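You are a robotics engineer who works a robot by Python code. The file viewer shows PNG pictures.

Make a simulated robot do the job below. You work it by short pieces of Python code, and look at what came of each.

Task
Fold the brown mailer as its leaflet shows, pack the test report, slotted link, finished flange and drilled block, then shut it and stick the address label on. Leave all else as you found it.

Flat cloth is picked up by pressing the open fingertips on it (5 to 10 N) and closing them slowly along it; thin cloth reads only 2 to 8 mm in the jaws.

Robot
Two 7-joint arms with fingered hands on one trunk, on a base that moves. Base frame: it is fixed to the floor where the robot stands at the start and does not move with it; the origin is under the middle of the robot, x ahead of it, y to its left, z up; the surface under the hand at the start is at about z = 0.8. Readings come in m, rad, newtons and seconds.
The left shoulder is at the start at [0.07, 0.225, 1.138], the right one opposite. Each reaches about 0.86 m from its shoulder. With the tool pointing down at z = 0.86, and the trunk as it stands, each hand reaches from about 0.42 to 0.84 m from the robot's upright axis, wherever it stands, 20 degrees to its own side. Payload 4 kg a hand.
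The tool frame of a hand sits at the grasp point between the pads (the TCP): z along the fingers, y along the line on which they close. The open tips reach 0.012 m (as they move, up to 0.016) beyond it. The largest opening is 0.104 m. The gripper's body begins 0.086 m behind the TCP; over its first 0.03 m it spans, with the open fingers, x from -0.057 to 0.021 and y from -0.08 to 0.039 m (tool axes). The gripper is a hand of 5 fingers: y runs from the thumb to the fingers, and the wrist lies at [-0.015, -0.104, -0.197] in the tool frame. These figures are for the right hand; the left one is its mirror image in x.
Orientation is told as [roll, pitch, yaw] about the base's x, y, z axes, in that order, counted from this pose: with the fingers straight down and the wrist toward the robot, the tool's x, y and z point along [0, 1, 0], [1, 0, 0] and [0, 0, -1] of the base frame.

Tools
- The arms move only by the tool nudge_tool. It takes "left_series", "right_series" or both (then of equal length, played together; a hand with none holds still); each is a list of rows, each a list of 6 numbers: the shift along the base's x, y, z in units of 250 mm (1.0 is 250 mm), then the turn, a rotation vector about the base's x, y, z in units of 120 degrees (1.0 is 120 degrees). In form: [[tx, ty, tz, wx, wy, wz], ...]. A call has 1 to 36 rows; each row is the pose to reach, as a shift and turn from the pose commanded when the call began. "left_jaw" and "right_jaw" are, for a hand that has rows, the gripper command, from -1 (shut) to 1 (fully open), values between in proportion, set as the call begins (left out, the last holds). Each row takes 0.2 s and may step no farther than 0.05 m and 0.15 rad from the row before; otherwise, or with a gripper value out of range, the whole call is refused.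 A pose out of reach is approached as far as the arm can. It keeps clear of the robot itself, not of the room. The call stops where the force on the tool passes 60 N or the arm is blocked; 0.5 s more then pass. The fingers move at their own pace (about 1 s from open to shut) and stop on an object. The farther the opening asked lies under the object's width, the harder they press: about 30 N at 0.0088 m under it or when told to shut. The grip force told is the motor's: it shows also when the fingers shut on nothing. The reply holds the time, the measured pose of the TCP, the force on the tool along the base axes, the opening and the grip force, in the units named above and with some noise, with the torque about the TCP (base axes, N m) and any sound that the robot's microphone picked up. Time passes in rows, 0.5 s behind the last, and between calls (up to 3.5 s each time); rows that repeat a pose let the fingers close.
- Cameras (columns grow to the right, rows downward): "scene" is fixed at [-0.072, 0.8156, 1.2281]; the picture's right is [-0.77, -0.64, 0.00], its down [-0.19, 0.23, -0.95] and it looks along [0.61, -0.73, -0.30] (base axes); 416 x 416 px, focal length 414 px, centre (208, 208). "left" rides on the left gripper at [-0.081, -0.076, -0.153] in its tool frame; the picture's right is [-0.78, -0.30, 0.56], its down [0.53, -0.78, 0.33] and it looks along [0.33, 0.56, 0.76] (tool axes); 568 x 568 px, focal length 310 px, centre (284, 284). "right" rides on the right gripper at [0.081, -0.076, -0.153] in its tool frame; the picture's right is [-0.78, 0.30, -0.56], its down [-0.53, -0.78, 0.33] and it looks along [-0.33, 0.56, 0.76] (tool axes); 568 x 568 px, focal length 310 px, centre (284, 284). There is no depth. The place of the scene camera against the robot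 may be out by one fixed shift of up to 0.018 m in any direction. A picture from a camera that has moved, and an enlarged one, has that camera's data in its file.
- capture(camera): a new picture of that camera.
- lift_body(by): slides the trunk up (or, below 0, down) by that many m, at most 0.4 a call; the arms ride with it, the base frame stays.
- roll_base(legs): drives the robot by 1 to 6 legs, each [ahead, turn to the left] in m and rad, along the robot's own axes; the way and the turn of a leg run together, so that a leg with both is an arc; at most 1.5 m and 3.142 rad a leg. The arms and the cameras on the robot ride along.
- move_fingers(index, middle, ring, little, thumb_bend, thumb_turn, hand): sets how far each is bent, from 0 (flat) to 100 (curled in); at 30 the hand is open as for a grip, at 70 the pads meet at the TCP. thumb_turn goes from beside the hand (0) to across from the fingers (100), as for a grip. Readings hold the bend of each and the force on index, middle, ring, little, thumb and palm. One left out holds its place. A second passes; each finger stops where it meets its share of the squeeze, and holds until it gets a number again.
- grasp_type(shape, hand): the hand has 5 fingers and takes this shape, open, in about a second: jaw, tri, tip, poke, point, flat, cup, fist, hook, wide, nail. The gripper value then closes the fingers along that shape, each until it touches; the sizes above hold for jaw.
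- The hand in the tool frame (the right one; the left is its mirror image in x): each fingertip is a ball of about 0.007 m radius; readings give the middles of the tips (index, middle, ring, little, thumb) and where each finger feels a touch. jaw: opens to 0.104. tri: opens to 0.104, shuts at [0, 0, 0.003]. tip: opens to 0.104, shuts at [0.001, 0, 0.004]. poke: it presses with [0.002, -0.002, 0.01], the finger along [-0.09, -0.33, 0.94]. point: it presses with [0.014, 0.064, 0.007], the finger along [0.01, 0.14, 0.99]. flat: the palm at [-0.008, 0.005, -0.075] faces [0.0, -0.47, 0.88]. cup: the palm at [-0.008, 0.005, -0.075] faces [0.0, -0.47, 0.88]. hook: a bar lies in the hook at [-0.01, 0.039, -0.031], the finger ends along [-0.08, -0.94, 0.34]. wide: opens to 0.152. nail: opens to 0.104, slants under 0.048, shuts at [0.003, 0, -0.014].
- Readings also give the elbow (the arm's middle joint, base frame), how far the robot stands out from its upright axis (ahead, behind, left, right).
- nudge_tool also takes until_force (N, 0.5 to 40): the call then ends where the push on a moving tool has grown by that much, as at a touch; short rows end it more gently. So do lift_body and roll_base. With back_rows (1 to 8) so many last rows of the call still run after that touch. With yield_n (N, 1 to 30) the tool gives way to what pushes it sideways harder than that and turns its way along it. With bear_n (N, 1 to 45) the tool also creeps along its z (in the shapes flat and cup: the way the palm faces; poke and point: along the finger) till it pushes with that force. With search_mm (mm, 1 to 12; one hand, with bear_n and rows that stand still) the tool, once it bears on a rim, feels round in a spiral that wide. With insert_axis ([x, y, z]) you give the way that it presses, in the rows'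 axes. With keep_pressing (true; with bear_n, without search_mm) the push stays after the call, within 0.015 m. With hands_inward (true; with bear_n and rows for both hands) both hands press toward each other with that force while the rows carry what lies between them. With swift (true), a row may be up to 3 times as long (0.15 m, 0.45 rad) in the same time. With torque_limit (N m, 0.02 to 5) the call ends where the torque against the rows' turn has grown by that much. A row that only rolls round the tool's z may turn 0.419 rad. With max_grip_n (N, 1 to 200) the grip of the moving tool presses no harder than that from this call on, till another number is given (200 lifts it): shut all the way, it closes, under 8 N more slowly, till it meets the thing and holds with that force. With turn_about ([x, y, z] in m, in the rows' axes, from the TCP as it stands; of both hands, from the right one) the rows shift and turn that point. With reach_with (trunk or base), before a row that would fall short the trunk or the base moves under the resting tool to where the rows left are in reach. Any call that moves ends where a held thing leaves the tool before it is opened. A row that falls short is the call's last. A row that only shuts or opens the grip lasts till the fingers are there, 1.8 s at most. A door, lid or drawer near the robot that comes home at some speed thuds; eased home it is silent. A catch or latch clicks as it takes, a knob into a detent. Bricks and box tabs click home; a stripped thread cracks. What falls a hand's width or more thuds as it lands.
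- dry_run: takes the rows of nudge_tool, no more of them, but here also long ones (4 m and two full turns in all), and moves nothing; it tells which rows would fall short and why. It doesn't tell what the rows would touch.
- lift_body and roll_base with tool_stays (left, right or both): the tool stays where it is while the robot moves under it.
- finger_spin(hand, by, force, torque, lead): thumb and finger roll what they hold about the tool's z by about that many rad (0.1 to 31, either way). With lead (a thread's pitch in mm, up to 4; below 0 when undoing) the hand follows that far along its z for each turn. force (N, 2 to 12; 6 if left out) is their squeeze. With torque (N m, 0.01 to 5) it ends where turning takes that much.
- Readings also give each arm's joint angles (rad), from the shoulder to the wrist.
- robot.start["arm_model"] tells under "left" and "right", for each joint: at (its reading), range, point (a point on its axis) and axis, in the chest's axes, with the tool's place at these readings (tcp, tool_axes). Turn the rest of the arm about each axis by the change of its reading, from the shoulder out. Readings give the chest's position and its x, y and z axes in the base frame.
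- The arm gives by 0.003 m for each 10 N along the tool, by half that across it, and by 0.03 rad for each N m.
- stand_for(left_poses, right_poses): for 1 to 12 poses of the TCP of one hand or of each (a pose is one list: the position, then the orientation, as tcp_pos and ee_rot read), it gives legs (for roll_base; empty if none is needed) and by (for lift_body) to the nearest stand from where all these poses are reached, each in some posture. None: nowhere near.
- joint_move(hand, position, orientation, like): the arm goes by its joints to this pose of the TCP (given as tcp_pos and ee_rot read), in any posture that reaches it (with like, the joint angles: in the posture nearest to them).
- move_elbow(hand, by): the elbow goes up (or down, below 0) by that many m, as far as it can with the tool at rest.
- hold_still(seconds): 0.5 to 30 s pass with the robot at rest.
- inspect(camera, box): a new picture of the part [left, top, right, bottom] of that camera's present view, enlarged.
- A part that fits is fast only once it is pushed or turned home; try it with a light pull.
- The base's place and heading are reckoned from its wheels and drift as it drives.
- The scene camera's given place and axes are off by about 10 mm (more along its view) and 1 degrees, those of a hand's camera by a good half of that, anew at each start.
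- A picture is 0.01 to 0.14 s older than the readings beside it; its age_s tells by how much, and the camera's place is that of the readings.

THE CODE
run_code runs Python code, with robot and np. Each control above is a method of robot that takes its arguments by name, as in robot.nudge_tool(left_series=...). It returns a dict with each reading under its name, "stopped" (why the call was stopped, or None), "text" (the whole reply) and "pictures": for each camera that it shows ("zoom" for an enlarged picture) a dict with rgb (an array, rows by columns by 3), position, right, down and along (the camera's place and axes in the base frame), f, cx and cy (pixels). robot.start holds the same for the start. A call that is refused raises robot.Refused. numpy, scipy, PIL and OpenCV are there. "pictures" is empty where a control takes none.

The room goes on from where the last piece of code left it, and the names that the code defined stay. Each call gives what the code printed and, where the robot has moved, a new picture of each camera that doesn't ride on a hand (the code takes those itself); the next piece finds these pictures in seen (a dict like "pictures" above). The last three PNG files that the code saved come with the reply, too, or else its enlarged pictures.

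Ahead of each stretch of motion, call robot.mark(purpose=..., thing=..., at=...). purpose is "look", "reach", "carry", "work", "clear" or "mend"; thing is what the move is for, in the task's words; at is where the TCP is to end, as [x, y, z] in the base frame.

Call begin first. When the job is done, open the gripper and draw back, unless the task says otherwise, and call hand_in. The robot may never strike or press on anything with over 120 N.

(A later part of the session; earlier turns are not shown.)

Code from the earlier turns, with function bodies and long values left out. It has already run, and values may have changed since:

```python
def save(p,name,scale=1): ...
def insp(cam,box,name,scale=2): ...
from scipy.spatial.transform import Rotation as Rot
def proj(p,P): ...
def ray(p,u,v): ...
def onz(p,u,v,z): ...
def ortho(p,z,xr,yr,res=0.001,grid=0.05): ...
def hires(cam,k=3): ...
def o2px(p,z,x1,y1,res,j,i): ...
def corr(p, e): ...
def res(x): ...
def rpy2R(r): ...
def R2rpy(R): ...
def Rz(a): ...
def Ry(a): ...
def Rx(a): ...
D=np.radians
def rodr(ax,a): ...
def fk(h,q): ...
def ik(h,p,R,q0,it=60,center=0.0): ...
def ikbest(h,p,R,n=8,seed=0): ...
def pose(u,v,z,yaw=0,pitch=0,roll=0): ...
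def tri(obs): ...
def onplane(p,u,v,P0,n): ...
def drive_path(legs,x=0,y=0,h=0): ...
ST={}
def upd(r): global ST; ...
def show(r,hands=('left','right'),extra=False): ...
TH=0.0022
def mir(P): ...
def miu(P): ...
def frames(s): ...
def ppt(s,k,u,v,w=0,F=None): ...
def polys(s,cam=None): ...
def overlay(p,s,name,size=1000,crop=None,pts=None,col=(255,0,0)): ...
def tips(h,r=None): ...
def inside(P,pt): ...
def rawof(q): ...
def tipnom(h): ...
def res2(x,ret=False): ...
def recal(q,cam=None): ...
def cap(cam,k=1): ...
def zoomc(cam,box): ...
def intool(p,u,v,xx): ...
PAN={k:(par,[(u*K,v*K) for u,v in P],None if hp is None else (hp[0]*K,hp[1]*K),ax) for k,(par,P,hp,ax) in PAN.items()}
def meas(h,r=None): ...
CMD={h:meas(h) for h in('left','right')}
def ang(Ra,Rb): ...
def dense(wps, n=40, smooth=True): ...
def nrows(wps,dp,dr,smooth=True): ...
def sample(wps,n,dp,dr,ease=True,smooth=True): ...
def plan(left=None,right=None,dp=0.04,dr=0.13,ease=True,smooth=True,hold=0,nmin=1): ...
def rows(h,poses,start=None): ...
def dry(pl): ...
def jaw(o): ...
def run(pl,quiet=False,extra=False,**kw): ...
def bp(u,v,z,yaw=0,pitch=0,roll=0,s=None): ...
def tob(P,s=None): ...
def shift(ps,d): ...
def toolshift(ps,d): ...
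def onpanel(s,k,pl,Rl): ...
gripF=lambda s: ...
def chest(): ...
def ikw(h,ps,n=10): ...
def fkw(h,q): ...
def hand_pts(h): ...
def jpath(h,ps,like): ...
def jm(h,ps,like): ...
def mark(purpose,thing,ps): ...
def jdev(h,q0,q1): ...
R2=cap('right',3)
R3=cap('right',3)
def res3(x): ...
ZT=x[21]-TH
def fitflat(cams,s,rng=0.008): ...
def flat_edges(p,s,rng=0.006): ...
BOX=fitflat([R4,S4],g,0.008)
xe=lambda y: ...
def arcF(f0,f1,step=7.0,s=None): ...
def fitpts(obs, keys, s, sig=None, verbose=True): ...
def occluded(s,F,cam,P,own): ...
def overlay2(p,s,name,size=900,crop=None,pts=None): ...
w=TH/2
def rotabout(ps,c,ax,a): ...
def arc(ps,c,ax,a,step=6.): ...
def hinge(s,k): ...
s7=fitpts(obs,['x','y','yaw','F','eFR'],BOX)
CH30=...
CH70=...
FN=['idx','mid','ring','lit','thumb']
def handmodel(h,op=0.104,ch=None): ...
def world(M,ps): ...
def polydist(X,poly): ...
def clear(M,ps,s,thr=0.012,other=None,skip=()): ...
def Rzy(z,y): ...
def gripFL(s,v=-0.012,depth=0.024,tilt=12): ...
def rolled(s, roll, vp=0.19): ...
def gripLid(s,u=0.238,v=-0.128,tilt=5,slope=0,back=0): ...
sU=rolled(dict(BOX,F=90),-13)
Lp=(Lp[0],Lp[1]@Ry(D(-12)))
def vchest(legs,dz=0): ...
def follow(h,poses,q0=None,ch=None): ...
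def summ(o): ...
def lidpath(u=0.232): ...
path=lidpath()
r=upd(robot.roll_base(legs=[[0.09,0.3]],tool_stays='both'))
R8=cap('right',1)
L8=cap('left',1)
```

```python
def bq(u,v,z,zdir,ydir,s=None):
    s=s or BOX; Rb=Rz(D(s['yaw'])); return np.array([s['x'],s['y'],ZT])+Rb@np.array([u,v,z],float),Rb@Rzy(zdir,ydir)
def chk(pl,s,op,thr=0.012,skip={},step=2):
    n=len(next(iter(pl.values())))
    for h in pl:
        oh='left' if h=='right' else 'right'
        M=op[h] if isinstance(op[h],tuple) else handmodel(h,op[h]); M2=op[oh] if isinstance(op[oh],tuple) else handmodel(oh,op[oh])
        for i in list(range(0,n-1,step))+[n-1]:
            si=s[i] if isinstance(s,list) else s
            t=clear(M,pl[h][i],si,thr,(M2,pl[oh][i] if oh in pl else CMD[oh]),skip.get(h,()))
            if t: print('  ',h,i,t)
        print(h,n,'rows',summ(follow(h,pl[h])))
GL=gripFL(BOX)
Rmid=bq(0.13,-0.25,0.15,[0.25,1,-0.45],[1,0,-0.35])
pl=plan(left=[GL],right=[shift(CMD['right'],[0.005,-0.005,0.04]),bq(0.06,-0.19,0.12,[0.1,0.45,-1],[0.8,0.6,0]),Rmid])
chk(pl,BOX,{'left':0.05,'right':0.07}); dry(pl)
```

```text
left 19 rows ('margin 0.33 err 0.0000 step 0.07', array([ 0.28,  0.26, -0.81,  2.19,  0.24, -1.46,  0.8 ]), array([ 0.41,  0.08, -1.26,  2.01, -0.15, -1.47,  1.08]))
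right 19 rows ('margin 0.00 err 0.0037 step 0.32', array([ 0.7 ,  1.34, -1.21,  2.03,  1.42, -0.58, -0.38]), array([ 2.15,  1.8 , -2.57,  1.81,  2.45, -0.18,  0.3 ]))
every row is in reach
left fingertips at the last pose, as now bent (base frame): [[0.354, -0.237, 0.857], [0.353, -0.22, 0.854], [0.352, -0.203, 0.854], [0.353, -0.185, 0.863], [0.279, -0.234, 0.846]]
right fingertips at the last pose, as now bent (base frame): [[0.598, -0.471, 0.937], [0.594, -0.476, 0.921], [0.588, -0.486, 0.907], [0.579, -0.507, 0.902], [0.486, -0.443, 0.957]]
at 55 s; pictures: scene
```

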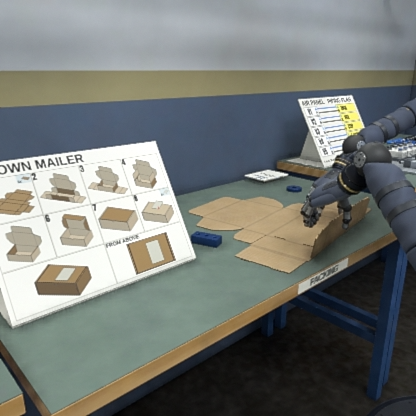

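```python
full=pl['right'][2::3]+[Rmid]
sv=CMD['right']; CMD['right']=Rmid; p2=plan(right=path[:3])['right']; CMD['right']=sv
full+=p2[2::3]+[path[2]]+path[3::3]
print(len(full)); dry({'right':full})
for q0 in (None,[0.3,1.0,-0.5,2.0,0.9,-0.9,-0.3]):
    if q0 is not None:
        c,C=chest(); q0,e,m,P=ik('right',C.T@(CMD['right'][0]-c),C.T@CMD['right'][1],q0); print(q0.round(2),P[3]@C.T+c)
    o=follow('right',pl['right']+p2+path[3:],q0); print(summ(o)); 
    for a in o[::5]: print('  ',a[0].round(2),a[3][3].round(2))
```

```text
20
every row is in reach
right fingertips at the last pose, as now bent (base frame): [[0.463, -0.338, 0.965], [0.472, -0.338, 0.951], [0.48, -0.343, 0.936], [0.486, -0.363, 0.924], [0.364, -0.346, 0.904]]
('margin 0.00 err 0.0037 step 0.44', array([ 0.7 ,  1.34, -1.21,  2.03,  1.42, -0.58, -0.38]), array([-0.25,  0.05,  0.65,  1.73,  2.09, -1.33, -0.71]))
   [ 0.7   1.34 -1.21  2.03  1.42 -0.58 -0.38] [ 0.24 -0.68  1.14]
   [ 0.61  1.64 -1.13  2.05  1.98 -0.23 -0.49] [ 0.19 -0.72  1.21]
   [ 1.75  1.75 -2.22  1.97  2.33 -0.13 -0.39] [ 0.15 -0.73  1.19]
   [ 2.07  1.8  -2.49  1.86  2.32 -0.16  0.17] [ 0.14 -0.73  1.16]
   [ 1.95  1.73 -2.43  1.82  2.39 -0.13  0.59] [ 0.16 -0.73  1.18]
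   [ 0.99  1.57 -1.47  1.71  2.13 -0.34  1.54] [ 0.2  -0.71  1.2 ]
   [ 0.81  1.03 -0.89  1.07  1.94 -1.16  1.75] [ 0.3  -0.62  1.09]
   [ 0.47  0.82 -0.34  1.1   1.84 -1.1   1.06] [ 0.27 -0.59  1.01]
   [ 0.1   0.7   0.13  1.52  1.66 -1.    0.87] [ 0.19 -0.59  0.96]
   [-0.11  0.42  0.43  1.77  1.66 -1.    0.43] [ 0.11 -0.55  0.91]
   [-0.21  0.16  0.6   1.83  1.87 -1.14 -0.2 ] [ 0.05 -0.48  0.89]
[ 0.1   1.15 -0.51  2.    1.3  -0.8  -0.47] [ 0.2061 -0.6749  1.0654]
('margin 0.00 err 0.0037 step 0.44', array([ 0.12,  1.19, -0.5 ,  2.03,  1.34, -0.82, -0.45]), array([-0.25,  0.05,  0.65,  1.73,  2.09, -1.33, -0.71]))
   [ 0.12  1.19 -0.5   2.03  1.34 -0.82 -0.45] [ 0.21 -0.68  1.08]
   [ 0.18  1.66 -0.72  2.05  2.1  -0.19 -0.58] [ 0.2  -0.71  1.23]
   [ 1.75  1.75 -2.22  1.97  2.33 -0.13 -0.39] [ 0.15 -0.73  1.19]
   [ 2.07  1.8  -2.49  1.86  2.32 -0.16  0.17] [ 0.14 -0.73  1.16]
   [ 1.95  1.73 -2.43  1.82  2.39 -0.13  0.59] [ 0.16 -0.73  1.18]
   [ 0.99  1.57 -1.47  1.71  2.13 -0.34  1.54] [ 0.2  -0.71  1.2 ]
   [ 0.81  1.03 -0.89  1.07  1.94 -1.16  1.75] [ 0.3  -0.62  1.09]
   [ 0.47  0.82 -0.34  1.1   1.84 -1.1   1.06] [ 0.27 -0.59  1.01]
   [ 0.1   0.7   0.13  1.52  1.66 -1.    0.87] [ 0.19 -0.59  0.96]
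   [-0.11  0.42  0.43  1.77  1.66 -1.    0.43] [ 0.11 -0.55  0.91]
   [-0.21  0.16  0.6   1.83  1.87 -1.14 -0.2 ] [ 0.05 -0.48  0.89]
at 55 s; pictures: scene
```

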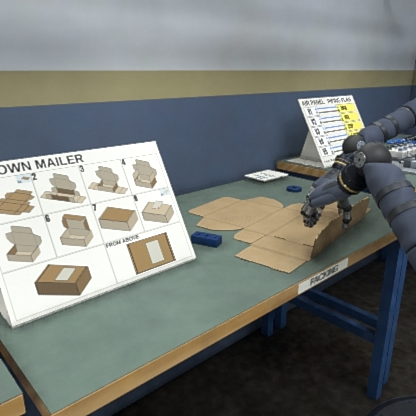

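```python
Ra=CMD['right'][1]; Rb_=path[0][1]; rv=Rot.from_matrix(Rb_@Ra.T).as_rotvec(); fl=Ra@[0,0.6,0.8]; print(rv,np.degrees(np.linalg.norm(rv)),rv@fl)
if rv@fl<0: rv=rv-2*np.pi*rv/np.linalg.norm(rv)
tw=lambda t: Rot.from_rotvec(rv*t).as_matrix()@Ra
Rmid=(bp(0.12,-0.2,0.13)[0],tw(0.5))
pl=plan(left=[GL],right=[(CMD['right'][0]+[0.003,-0.003,0.035],tw(0.04)),Rmid],dr=0.14)
chk(pl,BOX,{'left':0.05,'right':0.07})
sv=CMD['right']; CMD['right']=Rmid; p2=plan(right=[path[0]])['right']; CMD['right']=sv
o=follow('right',pl['right']+p2); print(summ(o),min(abs(a[0][5]) for a in o))
mark('reach','brown mailer front wall',GL)
r=run(pl,right_jaw=jaw(0.04),left_jaw=jaw(0.04),extra=True)
r=run({'left':[CMD['left']]},left_jaw=-1,max_grip_n=30,extra=True)
```

```text
[ 0.4701  1.8541 -2.3412] 173.21728748892087 3.0216990139130653
left 13 rows ('margin 0.33 err 0.0000 step 0.08', array([ 0.28,  0.25, -0.82,  2.19,  0.23, -1.46,  0.8 ]), array([ 0.4 ,  0.07, -1.25,  2.01, -0.16, -1.47,  1.06]))
right 13 rows ('margin 0.48 err 0.0000 step 0.08', array([ 0.7 ,  1.34, -1.21,  2.02,  1.42, -0.58, -0.33]), array([ 0.56,  1.27, -0.64,  1.48,  1.9 , -1.12,  0.49]))
('margin 0.48 err 0.0000 step 0.11', array([ 0.7 ,  1.34, -1.21,  2.02,  1.42, -0.58, -0.33]), array([ 0.54,  0.99, -0.43,  1.16,  1.71, -1.26,  1.83])) 0.5826125571574801
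  err left [ 1.8 -1.3 -0.7] 0.4
  err right [-1.2 -0.7 -4.8] 1.2
t 57.6 stopped: None
  left p [ 0.3177 -0.2319  0.8537] rpy [-12.3  -8.5   3.1] F [0.5, 0.6, 0.4] T [-0.02, -0.04, 0.0] op 0.0405 g 0.0 ff [0.0, 0.0, 0.1, 0.1, 0.1, 0.0]
    q [0.272, 0.026, -1.154, 2.018, -0.229, -1.443, 0.934] elbow [0.0116, 0.0394, 0.8875] bend [55.0, 55.0, 55.0, 54.0, 54.0, 100.0] 
    tips [[-0.0066, 0.0265, 0.0035], [0.0116, 0.0266, 0.003], [0.0276, 0.0269, -0.0005], [0.0432, 0.0297, -0.0118], [-0.0002, -0.0277, 0.0026]]
  right p [ 0.5301 -0.4094  0.9251] rpy [44.7 28.8 13.6] F [0.3, 0.5, 0.1] T [-0.01, -0.01, -0.03] op 0.0399 g 0.0 ff [0.0, 0.0, 0.0, 0.0, 0.0, 0.0]
    q [0.878, 1.344, -1.084, 1.471, 2.058, -1.019, 0.426] elbow [0.2576, -0.6818, 1.1519] bend [55.0, 54.0, 55.0, 54.0, 54.0, 100.0] 
    tips [[0.0062, 0.0269, 0.0046], [-0.0114, 0.0266, 0.004], [-0.0263, 0.0282, -0.0004], [-0.0421, 0.0304, -0.0119], [-0.0009, -0.0286, 0.003]]
   left joints allow a turn about the tool's z of : [4.538, -0.349]
   right joints allow a turn about the tool's z of : [1.92, -1.571]
  >> ["left joints allow a turn about the tool's z of: [4.538, -0.349]", "right joints allow a turn about the tool's z of: [1.92, -1.571]"]
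  err left [ 1.9 -1.3 -0.7] 0.4
t 60.0 stopped: None
  left p [ 0.3178 -0.2319  0.8537] rpy [-12.4  -8.6   2.8] F [0.0, -0.2, -1.3] T [-0.01, -0.02, -0.13] op 0.0 g 30.0 ff [16.2, 7.0, 4.1, 0.6, 27.9, 0.1]
    q [0.274, 0.028, -1.154, 2.018, -0.227, -1.44, 0.932] elbow [0.0104, 0.0393, 0.8891] bend [71.0, 71.0, 71.0, 72.0, 67.0, 100.0] 
    tips [[-0.0058, 0.0028, 0.0044], [0.0125, 0.0021, 0.0027], [0.0275, 0.0022, 0.0004], [0.0434, 0.0, -0.0126], [0.0, -0.0091, 0.0019]]
   left_touch : [[-0.0059, -0.001, 0.0039], [0.0133, -0.0016, 0.003], [0.0274, -0.0031, 0.0002], [0.0421, -0.0036, -0.0111], [0.0002, -0.0049, 0.0016]]
   left joints allow a turn about the tool's z of : [4.538, -0.349]
  >> ["left joints allow a turn about the tool's z of: [4.538, -0.349]"]
at 60 s; pictures: scene
```

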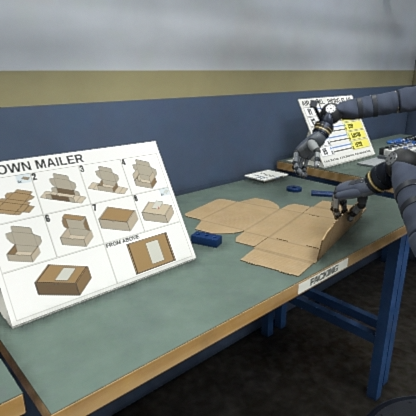

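```python
def sync(*hs):
    for h in hs: CMD[h]=meas(h)
sync('left','right')
L9=cap('left'); 
c,ax=hinge(BOX,'F')
A=arc(CMD['left'],c,ax,48,6)
A=[(p-(p-c-ax*((p-c)@ax))/0.054*0.0015*min(1,(i+1)/2),R) for i,(p,R) in enumerate(A)]
preR=gripLid(sU,0.232,tilt=-12,back=0.09)
Rr=sample([CMD['right'],preR],len(A)+2,0.04,0.13)
pl={'left':A+[A[-1]]*2,'right':Rr}
print(max(ang(a[1],b[1]) for a,b in zip(Rr,Rr[1:])))
if max(ang(a[1],b[1]) for a,b in zip(Rr,Rr[1:]))>0.148:
    n=14; pl={'left':sample([CMD['left']]+A,n,0.04,0.13,smooth=False),'right':sample([CMD['right'],preR],n,0.04,0.13)}
chk(pl,BOX,{'left':0.0,'right':0.04},skip={'left':('F',)})
mark('work','brown mailer front wall',A[-1])
r=run(pl,extra=False)
BOX['F']=127
L10=cap('left'); overlay2(L9,dict(BOX,F=81.5),'a.png',700); ql=overlay2(L10,BOX,'b.png',800); S=zoomc('scene',[250,140,416,306]); qs=overlay2(S,BOX,'c.png',800)
```

```text
0.17489875218917142
left 14 rows ('margin 0.34 err 0.0000 step 0.16', array([ 0.31,  0.02, -1.15,  2.  , -0.17, -1.47,  0.94]), array([ 1.18, -0.06, -1.56,  1.3 ,  1.3 , -1.37,  1.18]))
right 14 rows ('margin 0.76 err 0.0000 step 0.11', array([ 0.81,  1.32, -1.  ,  1.45,  2.04, -1.04,  0.48]), array([ 0.54,  1.02, -0.45,  1.17,  1.74, -1.25,  1.82]))
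  err left [-1.2  0.   3.3] 0.6
  err right [-2.6 -1.3  0.5] 0.1
t 63.3 stopped: None
  left p [ 0.3568 -0.23    0.843 ] rpy [-12.2  39.8   2.4] F [-1.1, 0.4, 4.4] T [-0.12, -0.07, 0.01] op 0.0 g 29.7 ff [16.5, 6.8, 3.2, 0.0, 30.0, 0.0]
  right p [ 0.6221 -0.4112  0.8928] rpy [ 12.1  77.1 -87.2] F [0.0, 0.1, 0.2] T [0.02, 0.0, 0.03] op 0.0399 g 0.0 ff [0.0, 0.0, 0.0, 0.0, 0.0, 0.0]
   left_touch : [[-0.0059, -0.0014, 0.0035], [0.0092, -0.0031, 0.0036], [0.0265, -0.0039, 0.0009], None, [-0.0016, -0.0045, 0.0026]]
   left joints allow a turn about the tool's z of : [1.571, -0.349]
   right joints allow a turn about the tool's z of : [0.698, -2.618]
  >> ["left joints allow a turn about the tool's z of: [1.571, -0.349]", "right joints allow a turn about the tool's z of: [0.698, -2.618]"]
at 63 s; pictures: scene, a.png, b.png, c.png
```

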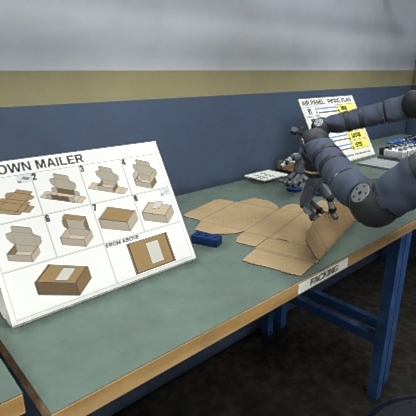

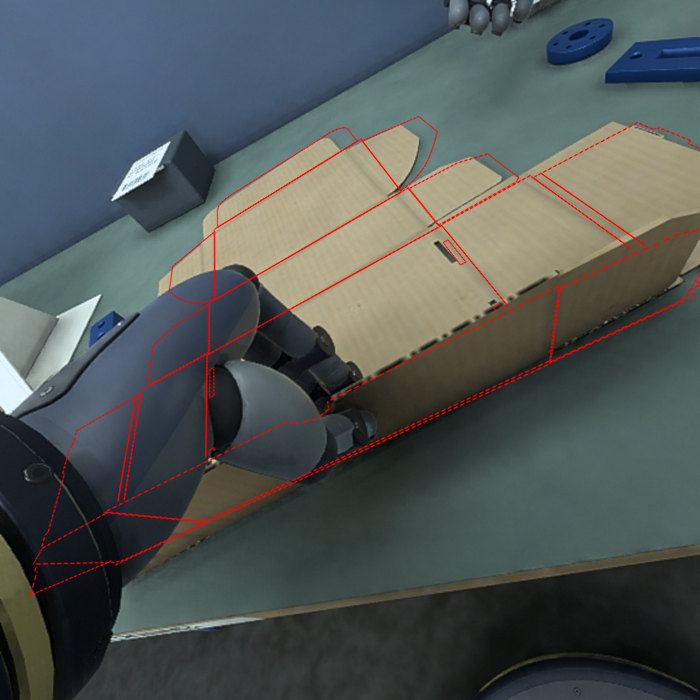

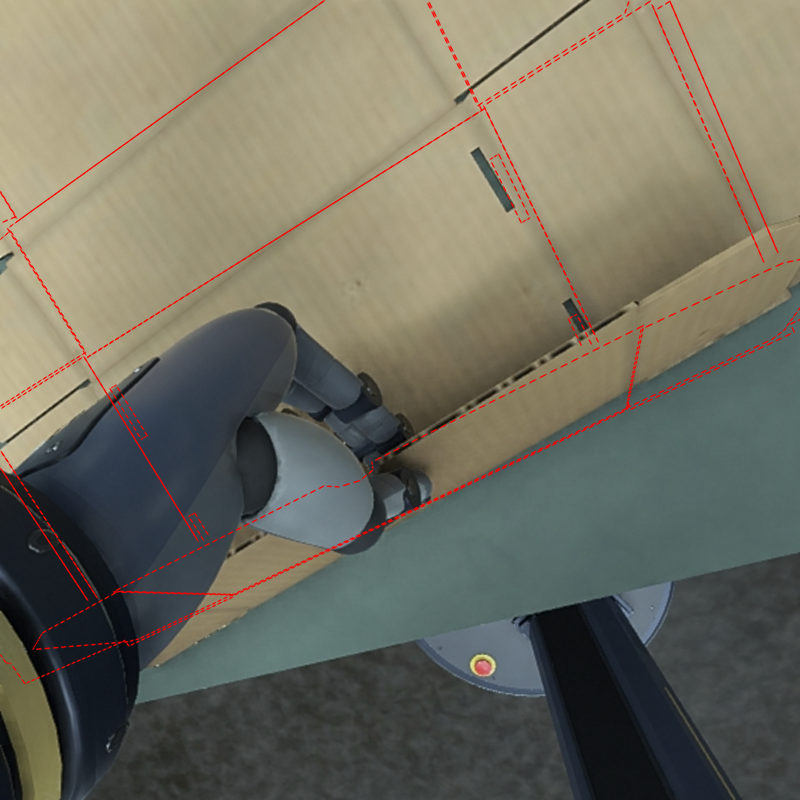

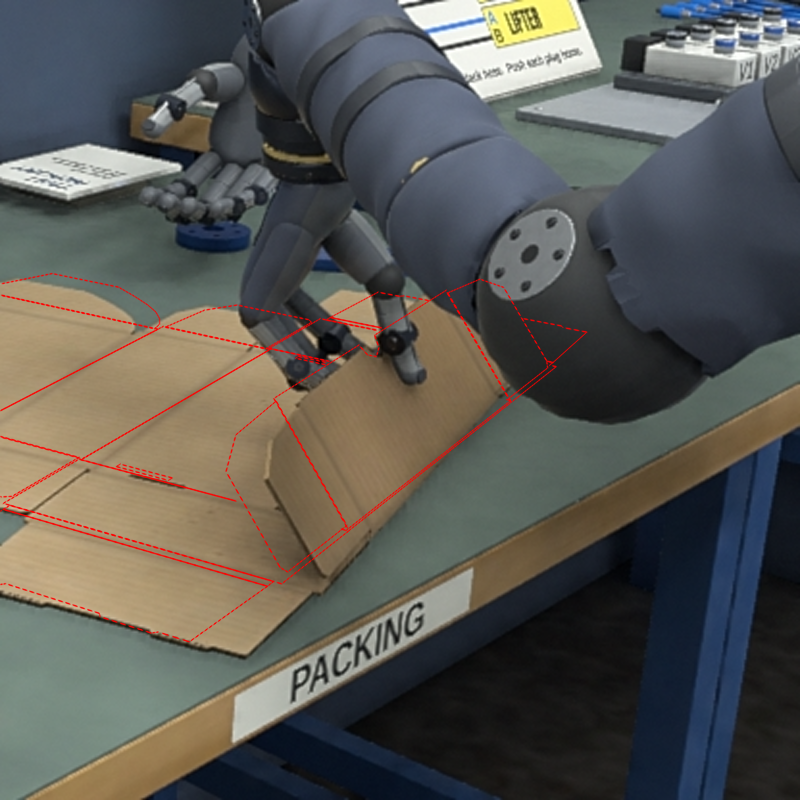

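```python
obs=[(ql,('base',0.0581,-0.1165,w),(475,149)),(ql,('base',0.0256,-0.1165,w),(511,210)),(ql,('base',-0.0256,-0.1165,w),(567,300)),(ql,('F',-0.1568,-0.1204),(637,303)),(ql,('base',0.0805,-0.1197,w),(457,101)),(ql,('base',0.0805,0.1197,w),(89,381)),(ql,('lid',0.158,0.1125,w),(13,255)),
(qs,('iL',-0.0732,0.2839,w),(245,652)),(qs,('sL',-0.0801,0.2013,w),(318,591)),(qs,('base',0.0805,0.1197,w),(88,470)),(qs,('base',0.0256,0.1165,w),(184,486)),(qs,('F',-0.1568,0.1204),(300,402))]
s10=fitpts(obs,['x','y','yaw','F','z','pitch','roll'],BOX,sig={'yaw':10,'z':0.001,'pitch':1,'roll':1})
R,t=frames(s10)['F']; print('tcp in wall',R.T@(meas('left')[0]-t), np.degrees(Rot.from_matrix((R@Rzy([np.cos(D(12)),-np.sin(D(12)),0],[0,0,1])).T@meas('left')[1]).as_rotvec()))
overlay2(S,s10,'c.png',800);
```

```text
{'x': 0.4004, 'y': -0.2133, 'yaw': 7.4, 'F': 124.9, 'z': 0.8008, 'pitch': 0.4, 'roll': -0.2} res mm [0.5 0.5 0.7 0.8 1.4 1.2 1.6 0.8 1.7 2.2 1.2 1.3]
tcp in wall [-0.1321 -0.011   0.0032] [5.2255 2.9908 2.8767]
at 63 s; pictures: c.png
```

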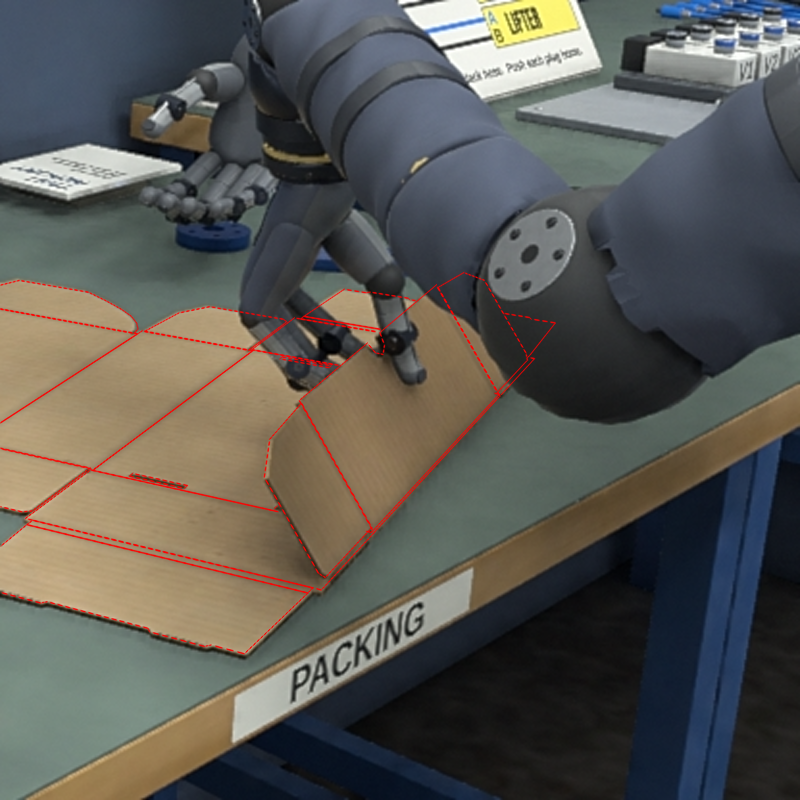

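```python
BOX.update(x=s10['x'],y=s10['y'],yaw=s10['yaw'],F=125.3)
def rel(s,k,ps):
    R,t=frames(s)[k]; return R.T@(ps[0]-t),R.T@ps[1]
relL=rel(BOX,'F',meas('left'))
relL0=(relL[0],relL[1]@Rx(D(-4.5)))
sF=dict(BOX,F=90,yaw=1.5); g0=ppt(BOX,'base',-0.0788,-0.011); g1=ppt(sF,'base',-0.0788,-0.011); sF['x']+=g0[0]-g1[0]; sF['y']+=g0[1]-g1[1]
sU=rolled(sF,-13)
def lerp(s0,s1,t): return {k:s0[k]*(1-t)+s1[k]*t for k in s0}
W=[onpanel(lerp(BOX,sF,t),'F',relL0[0]+[0,0,0],relL0[1]) for t in(0.33,0.66,1.0)]+[onpanel(rolled(sF,-a),'F',*relL0) for a in(4,9,13)]
off=CMD['left'][0]-meas('left')[0]; print(off)
CMD['left']=(meas('left')[0]+[0.0003,0,-0.0015],CMD['left'][1]); sync('right')
preR=gripLid(sU,0.232,tilt=-12,back=0.088)
pl=plan(left=W,right=[preR],dp=0.012,dr=0.1)
chk(pl,sU,{'left':0.0,'right':0.04},skip={'left':('F','base')},step=6)
mark('work','brown mailer',W[-1])
r=run(pl)
BOX=dict(sU)
L11=cap('left'); ql=overlay2(L11,BOX,'a.png',800); R11=cap('right'); q=overlay2(R11,BOX,'b.png',800); S=zoomc('scene',[170,120,400,350]); qs=overlay2(S,BOX,'c.png',900)
```

```text
[ 0.0012 -0.     -0.0033]
left 13 rows ('margin 0.32 err 0.0000 step 0.15', array([ 0.96, -0.08, -1.28,  1.36,  0.97, -1.58,  1.12]), array([ 0.9 ,  0.26, -1.42,  2.07,  0.42, -1.32,  1.43]))
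right 13 rows ('margin 0.77 err 0.0000 step 0.12', array([ 0.82,  1.18, -1.03,  1.18,  2.09, -1.04,  1.74]), array([ 0.49,  1.03, -0.41,  1.19,  1.75, -1.24,  1.83]))
  err left [-0.4  0.2 -1.8] 0.5
  err right [ 1.9  0.6 -0.9] 0.3
t 66.2 stopped: None
  left p [ 0.3258 -0.2169  0.8966] rpy [-21.8  -0.6  -1.7] F [0.3, 0.2, -0.3] T [0.11, -0.02, -0.01] op 0.0 g 29.9 ff [17.8, 5.6, 2.1, 0.0, 25.5, 0.1]
  right p [ 0.6231 -0.4188  0.891 ] rpy [ 10.9  76.9 -89.4] F [0.5, 0.5, -0.3] T [0.01, 0.0, 0.0] op 0.0399 g 0.0 ff [0.0, 0.0, 0.0, 0.1, 0.1, 0.0]
   left_touch : [[-0.0067, 0.0001, 0.0036], [0.0108, -0.0031, 0.0031], [0.0264, -0.0057, -0.0008], None, [-0.0015, -0.0036, 0.0012]]
   left joints allow a turn about the tool's z of : [1.047, -1.745]
   right joints allow a turn about the tool's z of : [0.698, -2.618]
  >> ["left joints allow a turn about the tool's z of: [1.047, -1.745]", "right joints allow a turn about the tool's z of: [0.698, -2.618]"]
at 66 s; pictures: scene, a.png, b.png, c.png
```

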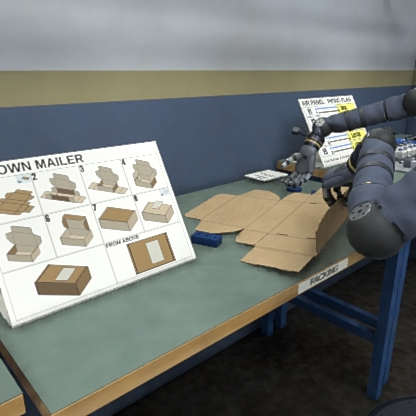

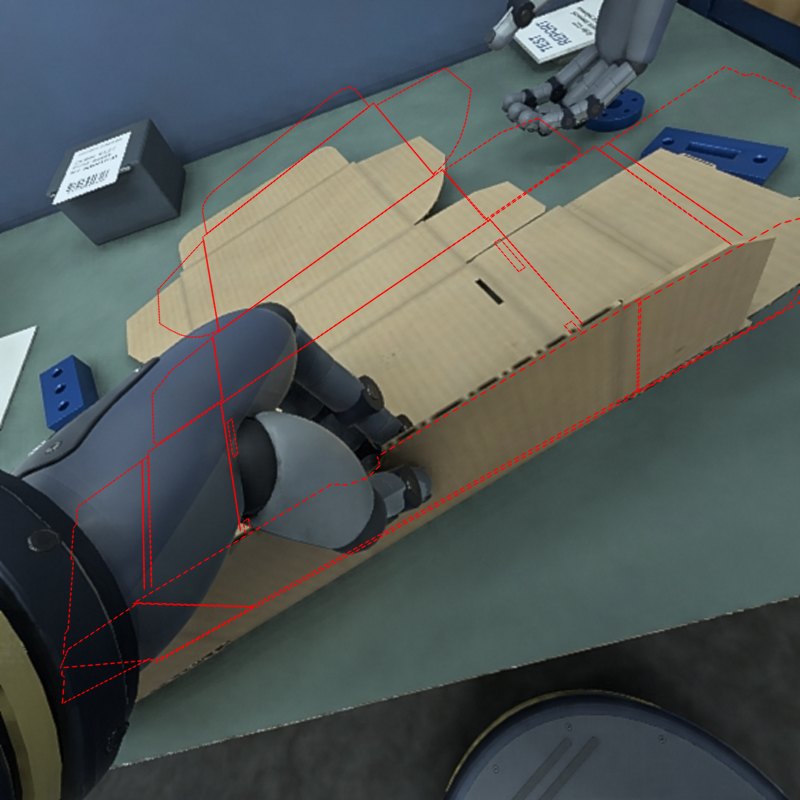

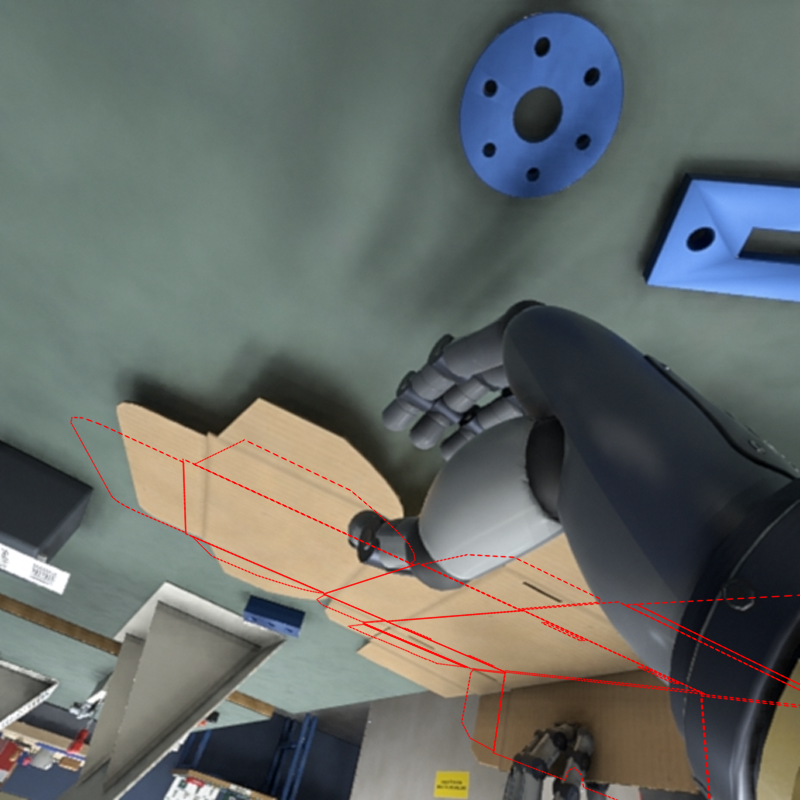

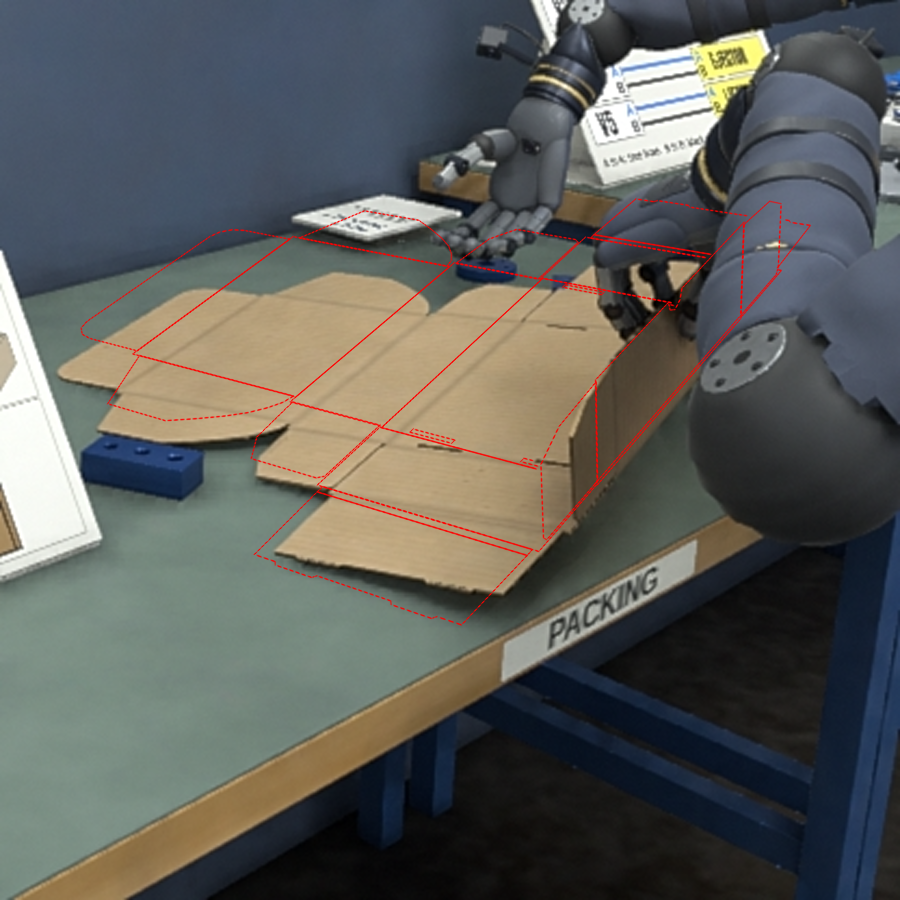

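```python
obs=[(ql,('fR',0.2807,-0.1807,w),(418,137)),(ql,('fR',0.2254,-0.1809,w),(446,155)),(ql,('fL',0.2807,0.1807,w),(128,318)),(ql,('lid',0.3115,0.1127,w),(180,268)),(ql,('base',0.0581,-0.1165,w),(477,281)),(ql,('base',0.0256,-0.1165,w),(502,303)),(ql,('iR',0.0732,-0.2839,w),(660,149)),(ql,('eBR',0.139,-0.1945,w),(508,181)),(ql,('F',-0.1568,-0.1204),(621,301)),
(q,('fR',0.2807,-0.1807,w),(260,398)),(q,('fR',0.2254,-0.1809,w),(346,437)),(q,('lid',0.3115,-0.1127,w),(207,434)),(q,('base',0.0581,-0.1165,w),(524,584)),(q,('base',0.0256,-0.1165,w),(560,601)),
(qs,('fL',0.2807,0.1807,w),(98,430)),(qs,('iL',0.0732,0.2839,w),(276,550)),(qs,('iL',-0.0732,0.2839,w),(503,591)),(qs,('base',0.0581,0.1165,w),(418,446)),(qs,('base',0.0256,0.1165,w),(461,450)),(qs,('base',0.0581,-0.1165,w),(547,325)),(qs,('base',0.0256,-0.1165,w),(586,328)),(qs,('fR',0.2807,-0.1807,w),(335,272))]
s11=fitpts(obs,['x','y','z','yaw','roll','pitch','F','B','lid','sR','sL','fL','fR'],BOX,sig={'z':0.02,'yaw':10,'roll':10,'pitch':10,'sR':5,'sL':5,'fL':5,'fR':3,'lid':5,'B':8})
for m in[('fR',0.23,-0.18),('fR',0.28,-0.18),('lid',0.23,-0.125),('fL',0.28,0.18),('fL',0.225,0.18),('iR',0,-0.284),('iL',0,0.284),('base',-0.0788,0),('base',0.0788,0)]: print(m,(ppt(s11,*m)-[0,0,ZT]).round(3))
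R2=recal(R2); q2=overlay(R2,None,'a.png',900); R3=recal(R3); q3=overlay(R3,None,'a.png',900)
print([tri([(q2,a),(q3,b)]) for a,b in[((356,159),(586,123)),((374,161),(603,135)),((392,165),(621,148))]])
overlay2(S,s11,'a.png',800);
```

```text
{'x': 0.397, 'y': -0.2047, 'z': 0.8337, 'yaw': 6.0, 'roll': -5.5, 'pitch': 5.5, 'F': 89.6, 'B': 1.6, 'lid': 1.7, 'sR': -0.2, 'sL': 0.4, 'fL': 1.1, 'fR': -1.2} res mm [3.2 0.3 1.8 3.2 1.4 0.2 0.7 0.3 0.5 0.3 1.5 1.5 0.9 1.6 1.2 1.4 0.6 1.3 0.6 1.2 1.5 1.7]
('fR', 0.23, -0.18) [ 0.646 -0.358  0.034]
('fR', 0.28, -0.18) [ 0.695 -0.353  0.032]
('lid', 0.23, -0.125) [ 0.639 -0.304  0.03 ]
('fL', 0.28, 0.18) [ 0.654  0.004 -0.   ]
('fL', 0.225, 0.18) [ 0.6   -0.002  0.002]
('iR', 0, -0.284) [ 0.429 -0.486  0.061]
('iL', 0, 0.284) [0.365 0.076 0.008]
('base', -0.0788, 0) [ 0.319 -0.213  0.041]
('base', 0.0788, 0) [ 0.475 -0.196  0.026]
[(array([0.5466, 0.0546, 0.819 ]), [0.0002924064096410356, 0.00029240640964093905]), (array([0.5708, 0.0638, 0.8176]), [0.0008639299650862863, 0.0008639299650860591]), (array([0.5946, 0.0677, 0.8181]), [0.0011446434000890369, 0.0011446434000888985])]
at 66 s; pictures: a.png
```

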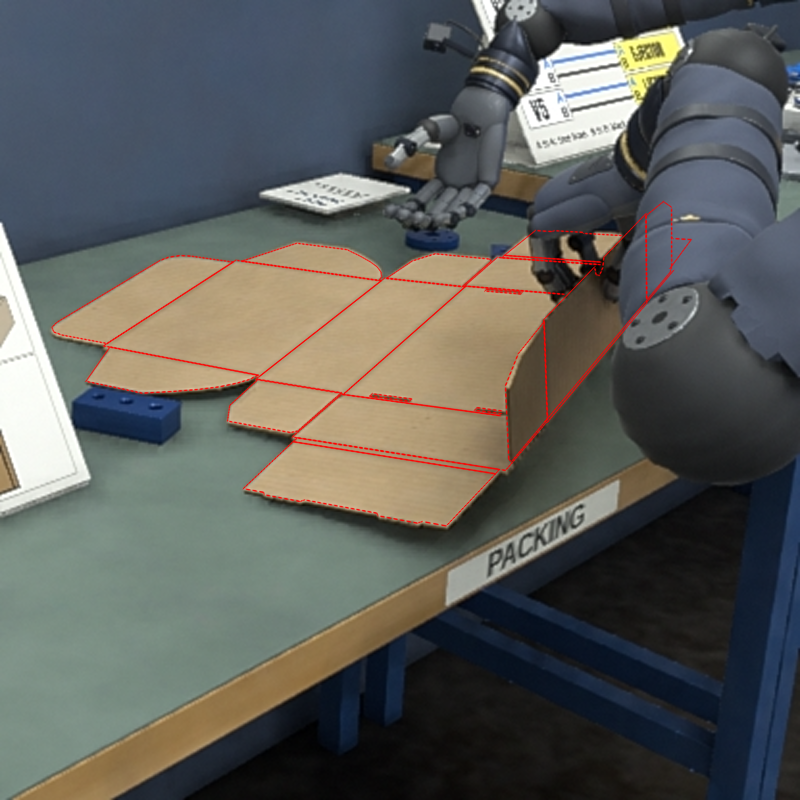

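```python
BOX=dict(s11); sync('left','right')
sF=dict(BOX,roll=0,pitch=0,z=ZT+TH/2,B=0,lid=0,sR=0,sL=0,fL=0,fR=0,F=90,x=0.3973,y=-0.206)
def lidin(u,v,z,slope,tilt,rollz=0):
    zd=np.array([-np.sin(D(tilt))*np.cos(D(slope)),np.cos(D(tilt))*np.cos(D(slope)),-np.sin(D(slope))])
    p,R=bq(u,v,z,zd,[0,0,-1],sF); return p,Rz(D(sF['yaw']))@Ry(D(-rollz))@Rz(-D(sF['yaw']))@R
print(tob(ppt(BOX,'fR',0.24,-0.18),sF),tob(CMD['right'][0],sF))
W=[lidin(0.242,-0.196,0.042,22,-10),lidin(0.240,-0.165,0.042,20,-6),lidin(0.236,-0.135,0.052,15,0)]
for ps in W: print(clear(handmodel('right',0.04),ps,BOX,0.015))
pl=plan(right=W,dp=0.015); chk(pl,BOX,{'left':0,'right':0.04},thr=0.006,step=1)
```

```text
[ 0.2409 -0.1773  0.0332] [ 0.2022 -0.2353  0.0911]
table:mid1 1
table:mid1 -1, fR:idx2 6
table:mid1 6, fR:idx1 -9
   right 4 table:mid1 4
   right 5 table:mid1 1
   right 6 table:mid1 0
   right 7 table:mid1 -1, fR:idx2 6
   right 8 table:mid1 1, fR:idx1 -0
   right 9 table:mid1 4, fR:idx1 -6
   right 10 table:mid1 6, fR:idx1 -9
right 11 rows ('margin 0.62 err 0.0000 step 0.12', array([ 0.87,  1.17, -1.09,  1.15,  2.09, -1.05,  1.75]), array([ 0.92,  0.71, -0.76,  0.72,  1.68, -1.39,  1.56]))
at 66 s; pictures: none, as the robot has not moved
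```

```python
def hpts(h,op,sel=None,ch=None):
    W,rad,N=world(handmodel(h,op,ch),meas(h)); return [(p,r) for p,r,n in zip(W,rad,N) if sel is None or n.startswith(sel)]
def chainpts(h,op):
    t=op/0.104; ch=(CH70*(1-t)+CH30*t).reshape(-1,3)*([-1,1,1] if h=='left' else 1); p,R=meas(h); return [(R@c+p,0.003) for c in ch]
Za=zoomc('left',[340,0,490,150]); za=overlay(Za,None,'a.png',900,pts=chainpts('right',0.04))
Zb=zoomc('right',[260,200,400,340]); Zb['rgb']=np.clip(255*(Zb['rgb']/255.)**0.6,0,255).astype(np.uint8); zb=overlay(Zb,None,'b.png',800,pts=chainpts('right',0.04))
```

```text
at 66 s; pictures: a.png, b.png
```

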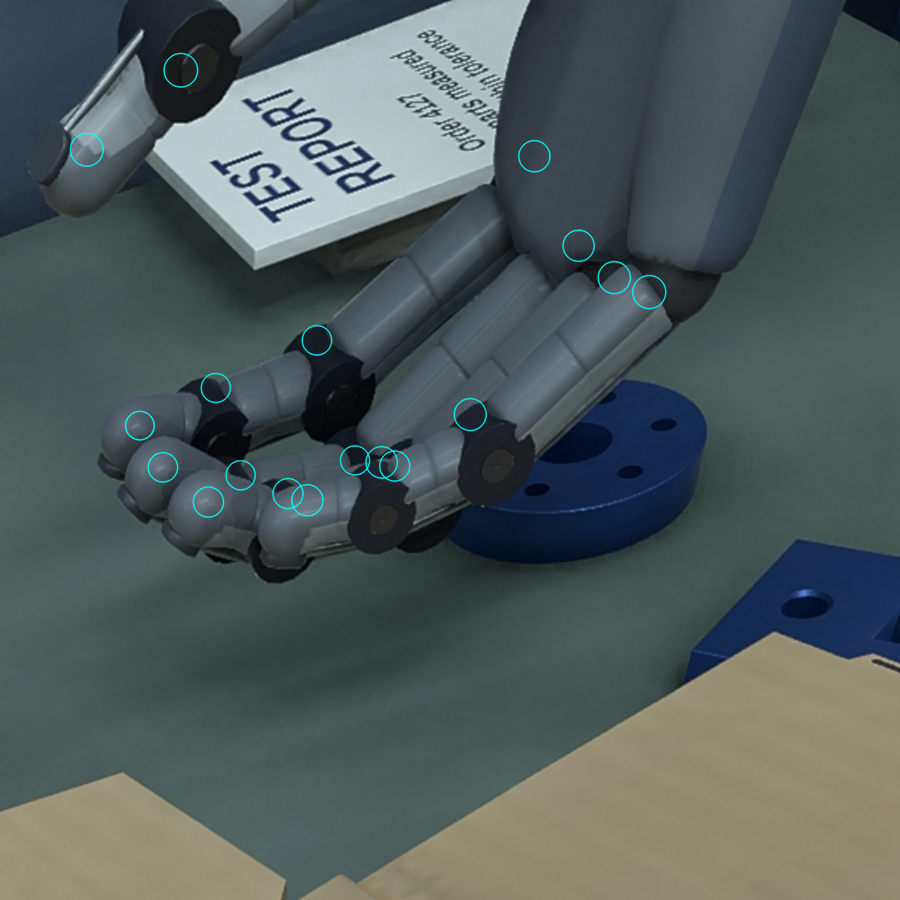

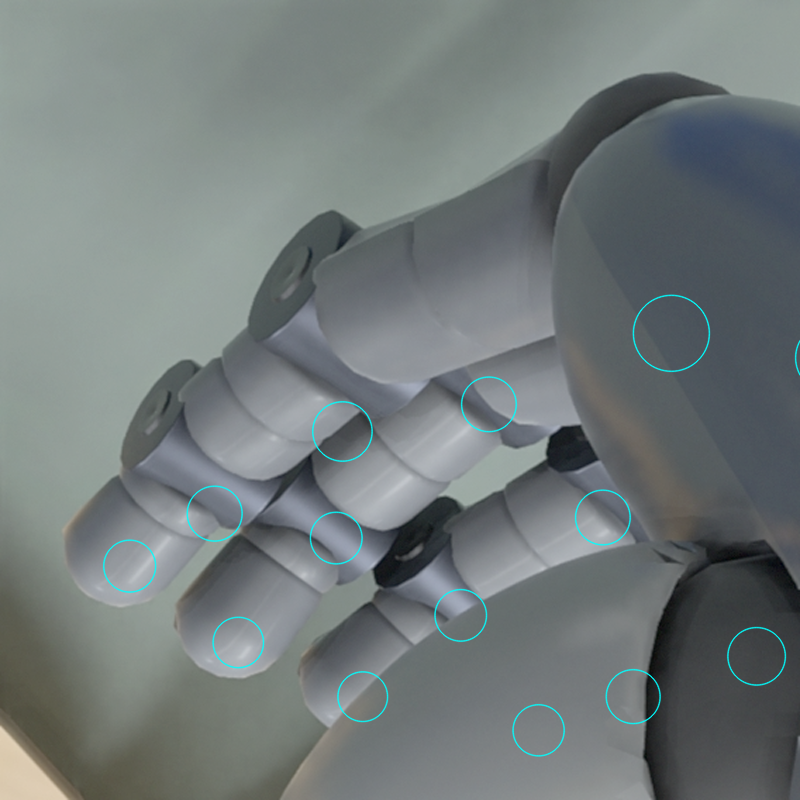

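```python
def intool(h,p,u,v,xx):
    pl_,Rl_=meas(h); return (Rl_.T@(onplane(p,u,v,pl_+Rl_[:,0]*xx,Rl_[:,0])-pl_)).round(4)
for n,u,v,xx in[('idx tip',140,432,0.006),('idx DIP',228,442,-0.002),('idx PIP',340,398,-0.003),('idx MCP',520,215,0.008),('mid tip',165,475,-0.011),('ring tip',208,508,-0.027),('ring DIP',280,553,-0.035),('ring PIP',425,515,-0.036),('lit tip',295,522,-0.042),('lit DIP',382,521,-0.05),('lit PIP',497,466,-0.051),('lit MCP',680,285,-0.043),('th tip',82,172,0),('th IP',198,68,-0.009)]: print(n,intool('right',za,u,v,xx))
print('zb idx PIP',intool('right',zb,293,272,0.0155),'DIP',intool('right',zb,154,408,0.0145),'MCP',intool('right',zb,640,170,0.008),'tip',intool('right',zb,115,553,0.006),'ring DIP',intool('right',zb,408,547,-0.019),'ring PIP',intool('right',zb,585,440,-0.018))
```

```text
idx tip [0.006  0.0282 0.0039]
idx DIP [-0.002  0.035 -0.011]
idx PIP [-0.003   0.0382 -0.0336]
idx MCP [ 0.008   0.0302 -0.0745]
mid tip [-0.011   0.0287  0.0039]
ring tip [-0.027   0.0294  0.0002]
ring DIP [-0.035   0.0406 -0.0097]
ring PIP [-0.036   0.0482 -0.0375]
lit tip [-0.042   0.0312 -0.0119]
lit DIP [-0.05    0.0346 -0.0255]
lit PIP [-0.051   0.0353 -0.0467]
lit MCP [-0.043   0.0261 -0.0829]
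th tip [-0.     -0.0252  0.0043]
th IP [-0.009  -0.0339 -0.0166]
zb idx PIP [ 0.0155  0.0476 -0.0295] DIP [ 0.0145  0.0406 -0.0058] MCP [ 0.008   0.0411 -0.0717] tip [0.006  0.0309 0.0089] ring DIP [-0.019   0.0401 -0.0131] ring PIP [-0.018   0.043  -0.0411]
at 66 s; pictures: none, as the robot has not moved
```

```python
CH30[0,0,1]=0.029; CH70[0,0,1]=0.029; CH30[0,1,1]=0.047; CH70[0,1,1]=0.034; CH70[0,2,1]=0.023; CH70[1,1,1]=0.040; CH70[1,2,1]=0.027; CH70[2,1,1]=0.038; CH70[2,2,1]=0.027; CH70[3,1,1]=0.032; CH70[3,2,1]=0.024; CH70[4,2,1]=-0.023; CH70[4,1,1]=-0.029
W=[lidin(0.243,-0.19,0.0595,22,-10),lidin(0.241,-0.152,0.0595,21,-5)]
pl=plan(right=W,dp=0.013); chk(pl,BOX,{'left':0,'right':0.07},thr=0.009,step=1)
mark('reach','brown mailer lid',W[-1])
r=run(pl,right_jaw=jaw(0.07))
L12=cap('left'); ql=overlay2(L12,BOX,'a.png',800,crop=[0.3,0,0.9,0.6]); R12=cap('right'); q=overlay2(R12,BOX,'b.png',800)
```

```text
right 5 table:mid2 8
   right 6 table:mid2 8
   right 7 table:mid2 8, fR:idx2 5
   right 8 table:mid2 8, fR:idx2 0
   right 9 table:mid2 7, fR:idx2 -1
right 10 rows ('margin 0.68 err 0.0000 step 0.12', array([ 0.87,  1.17, -1.09,  1.15,  2.09, -1.05,  1.75]), array([ 0.93,  0.8 , -0.85,  0.87,  1.65, -1.33,  1.74]))
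  err right [ 0.1  0.7 -0. ] 0.2
t 68.7 stopped: None
  right p [ 0.653  -0.3312  0.8594] rpy [  0.3  68.9 -88.6] F [0.4, 0.9, 0.7] T [0.02, -0.02, 0.03] op 0.0683 g 0.2 ff [0.0, 0.1, 0.0, 0.0, 0.0, 0.0]
   left_touch : [[-0.0061, -0.0014, 0.0047], [0.011, -0.0038, 0.0034], [0.0268, -0.0058, -0.0014], None, [-0.0001, -0.0041, 0.0026]]
   right joints allow a turn about the tool's z of : [0.349, -2.269]
  >> ["right joints allow a turn about the tool's z of: [0.349, -2.269]"]
at 69 s; pictures: scene, a.png, b.png
```

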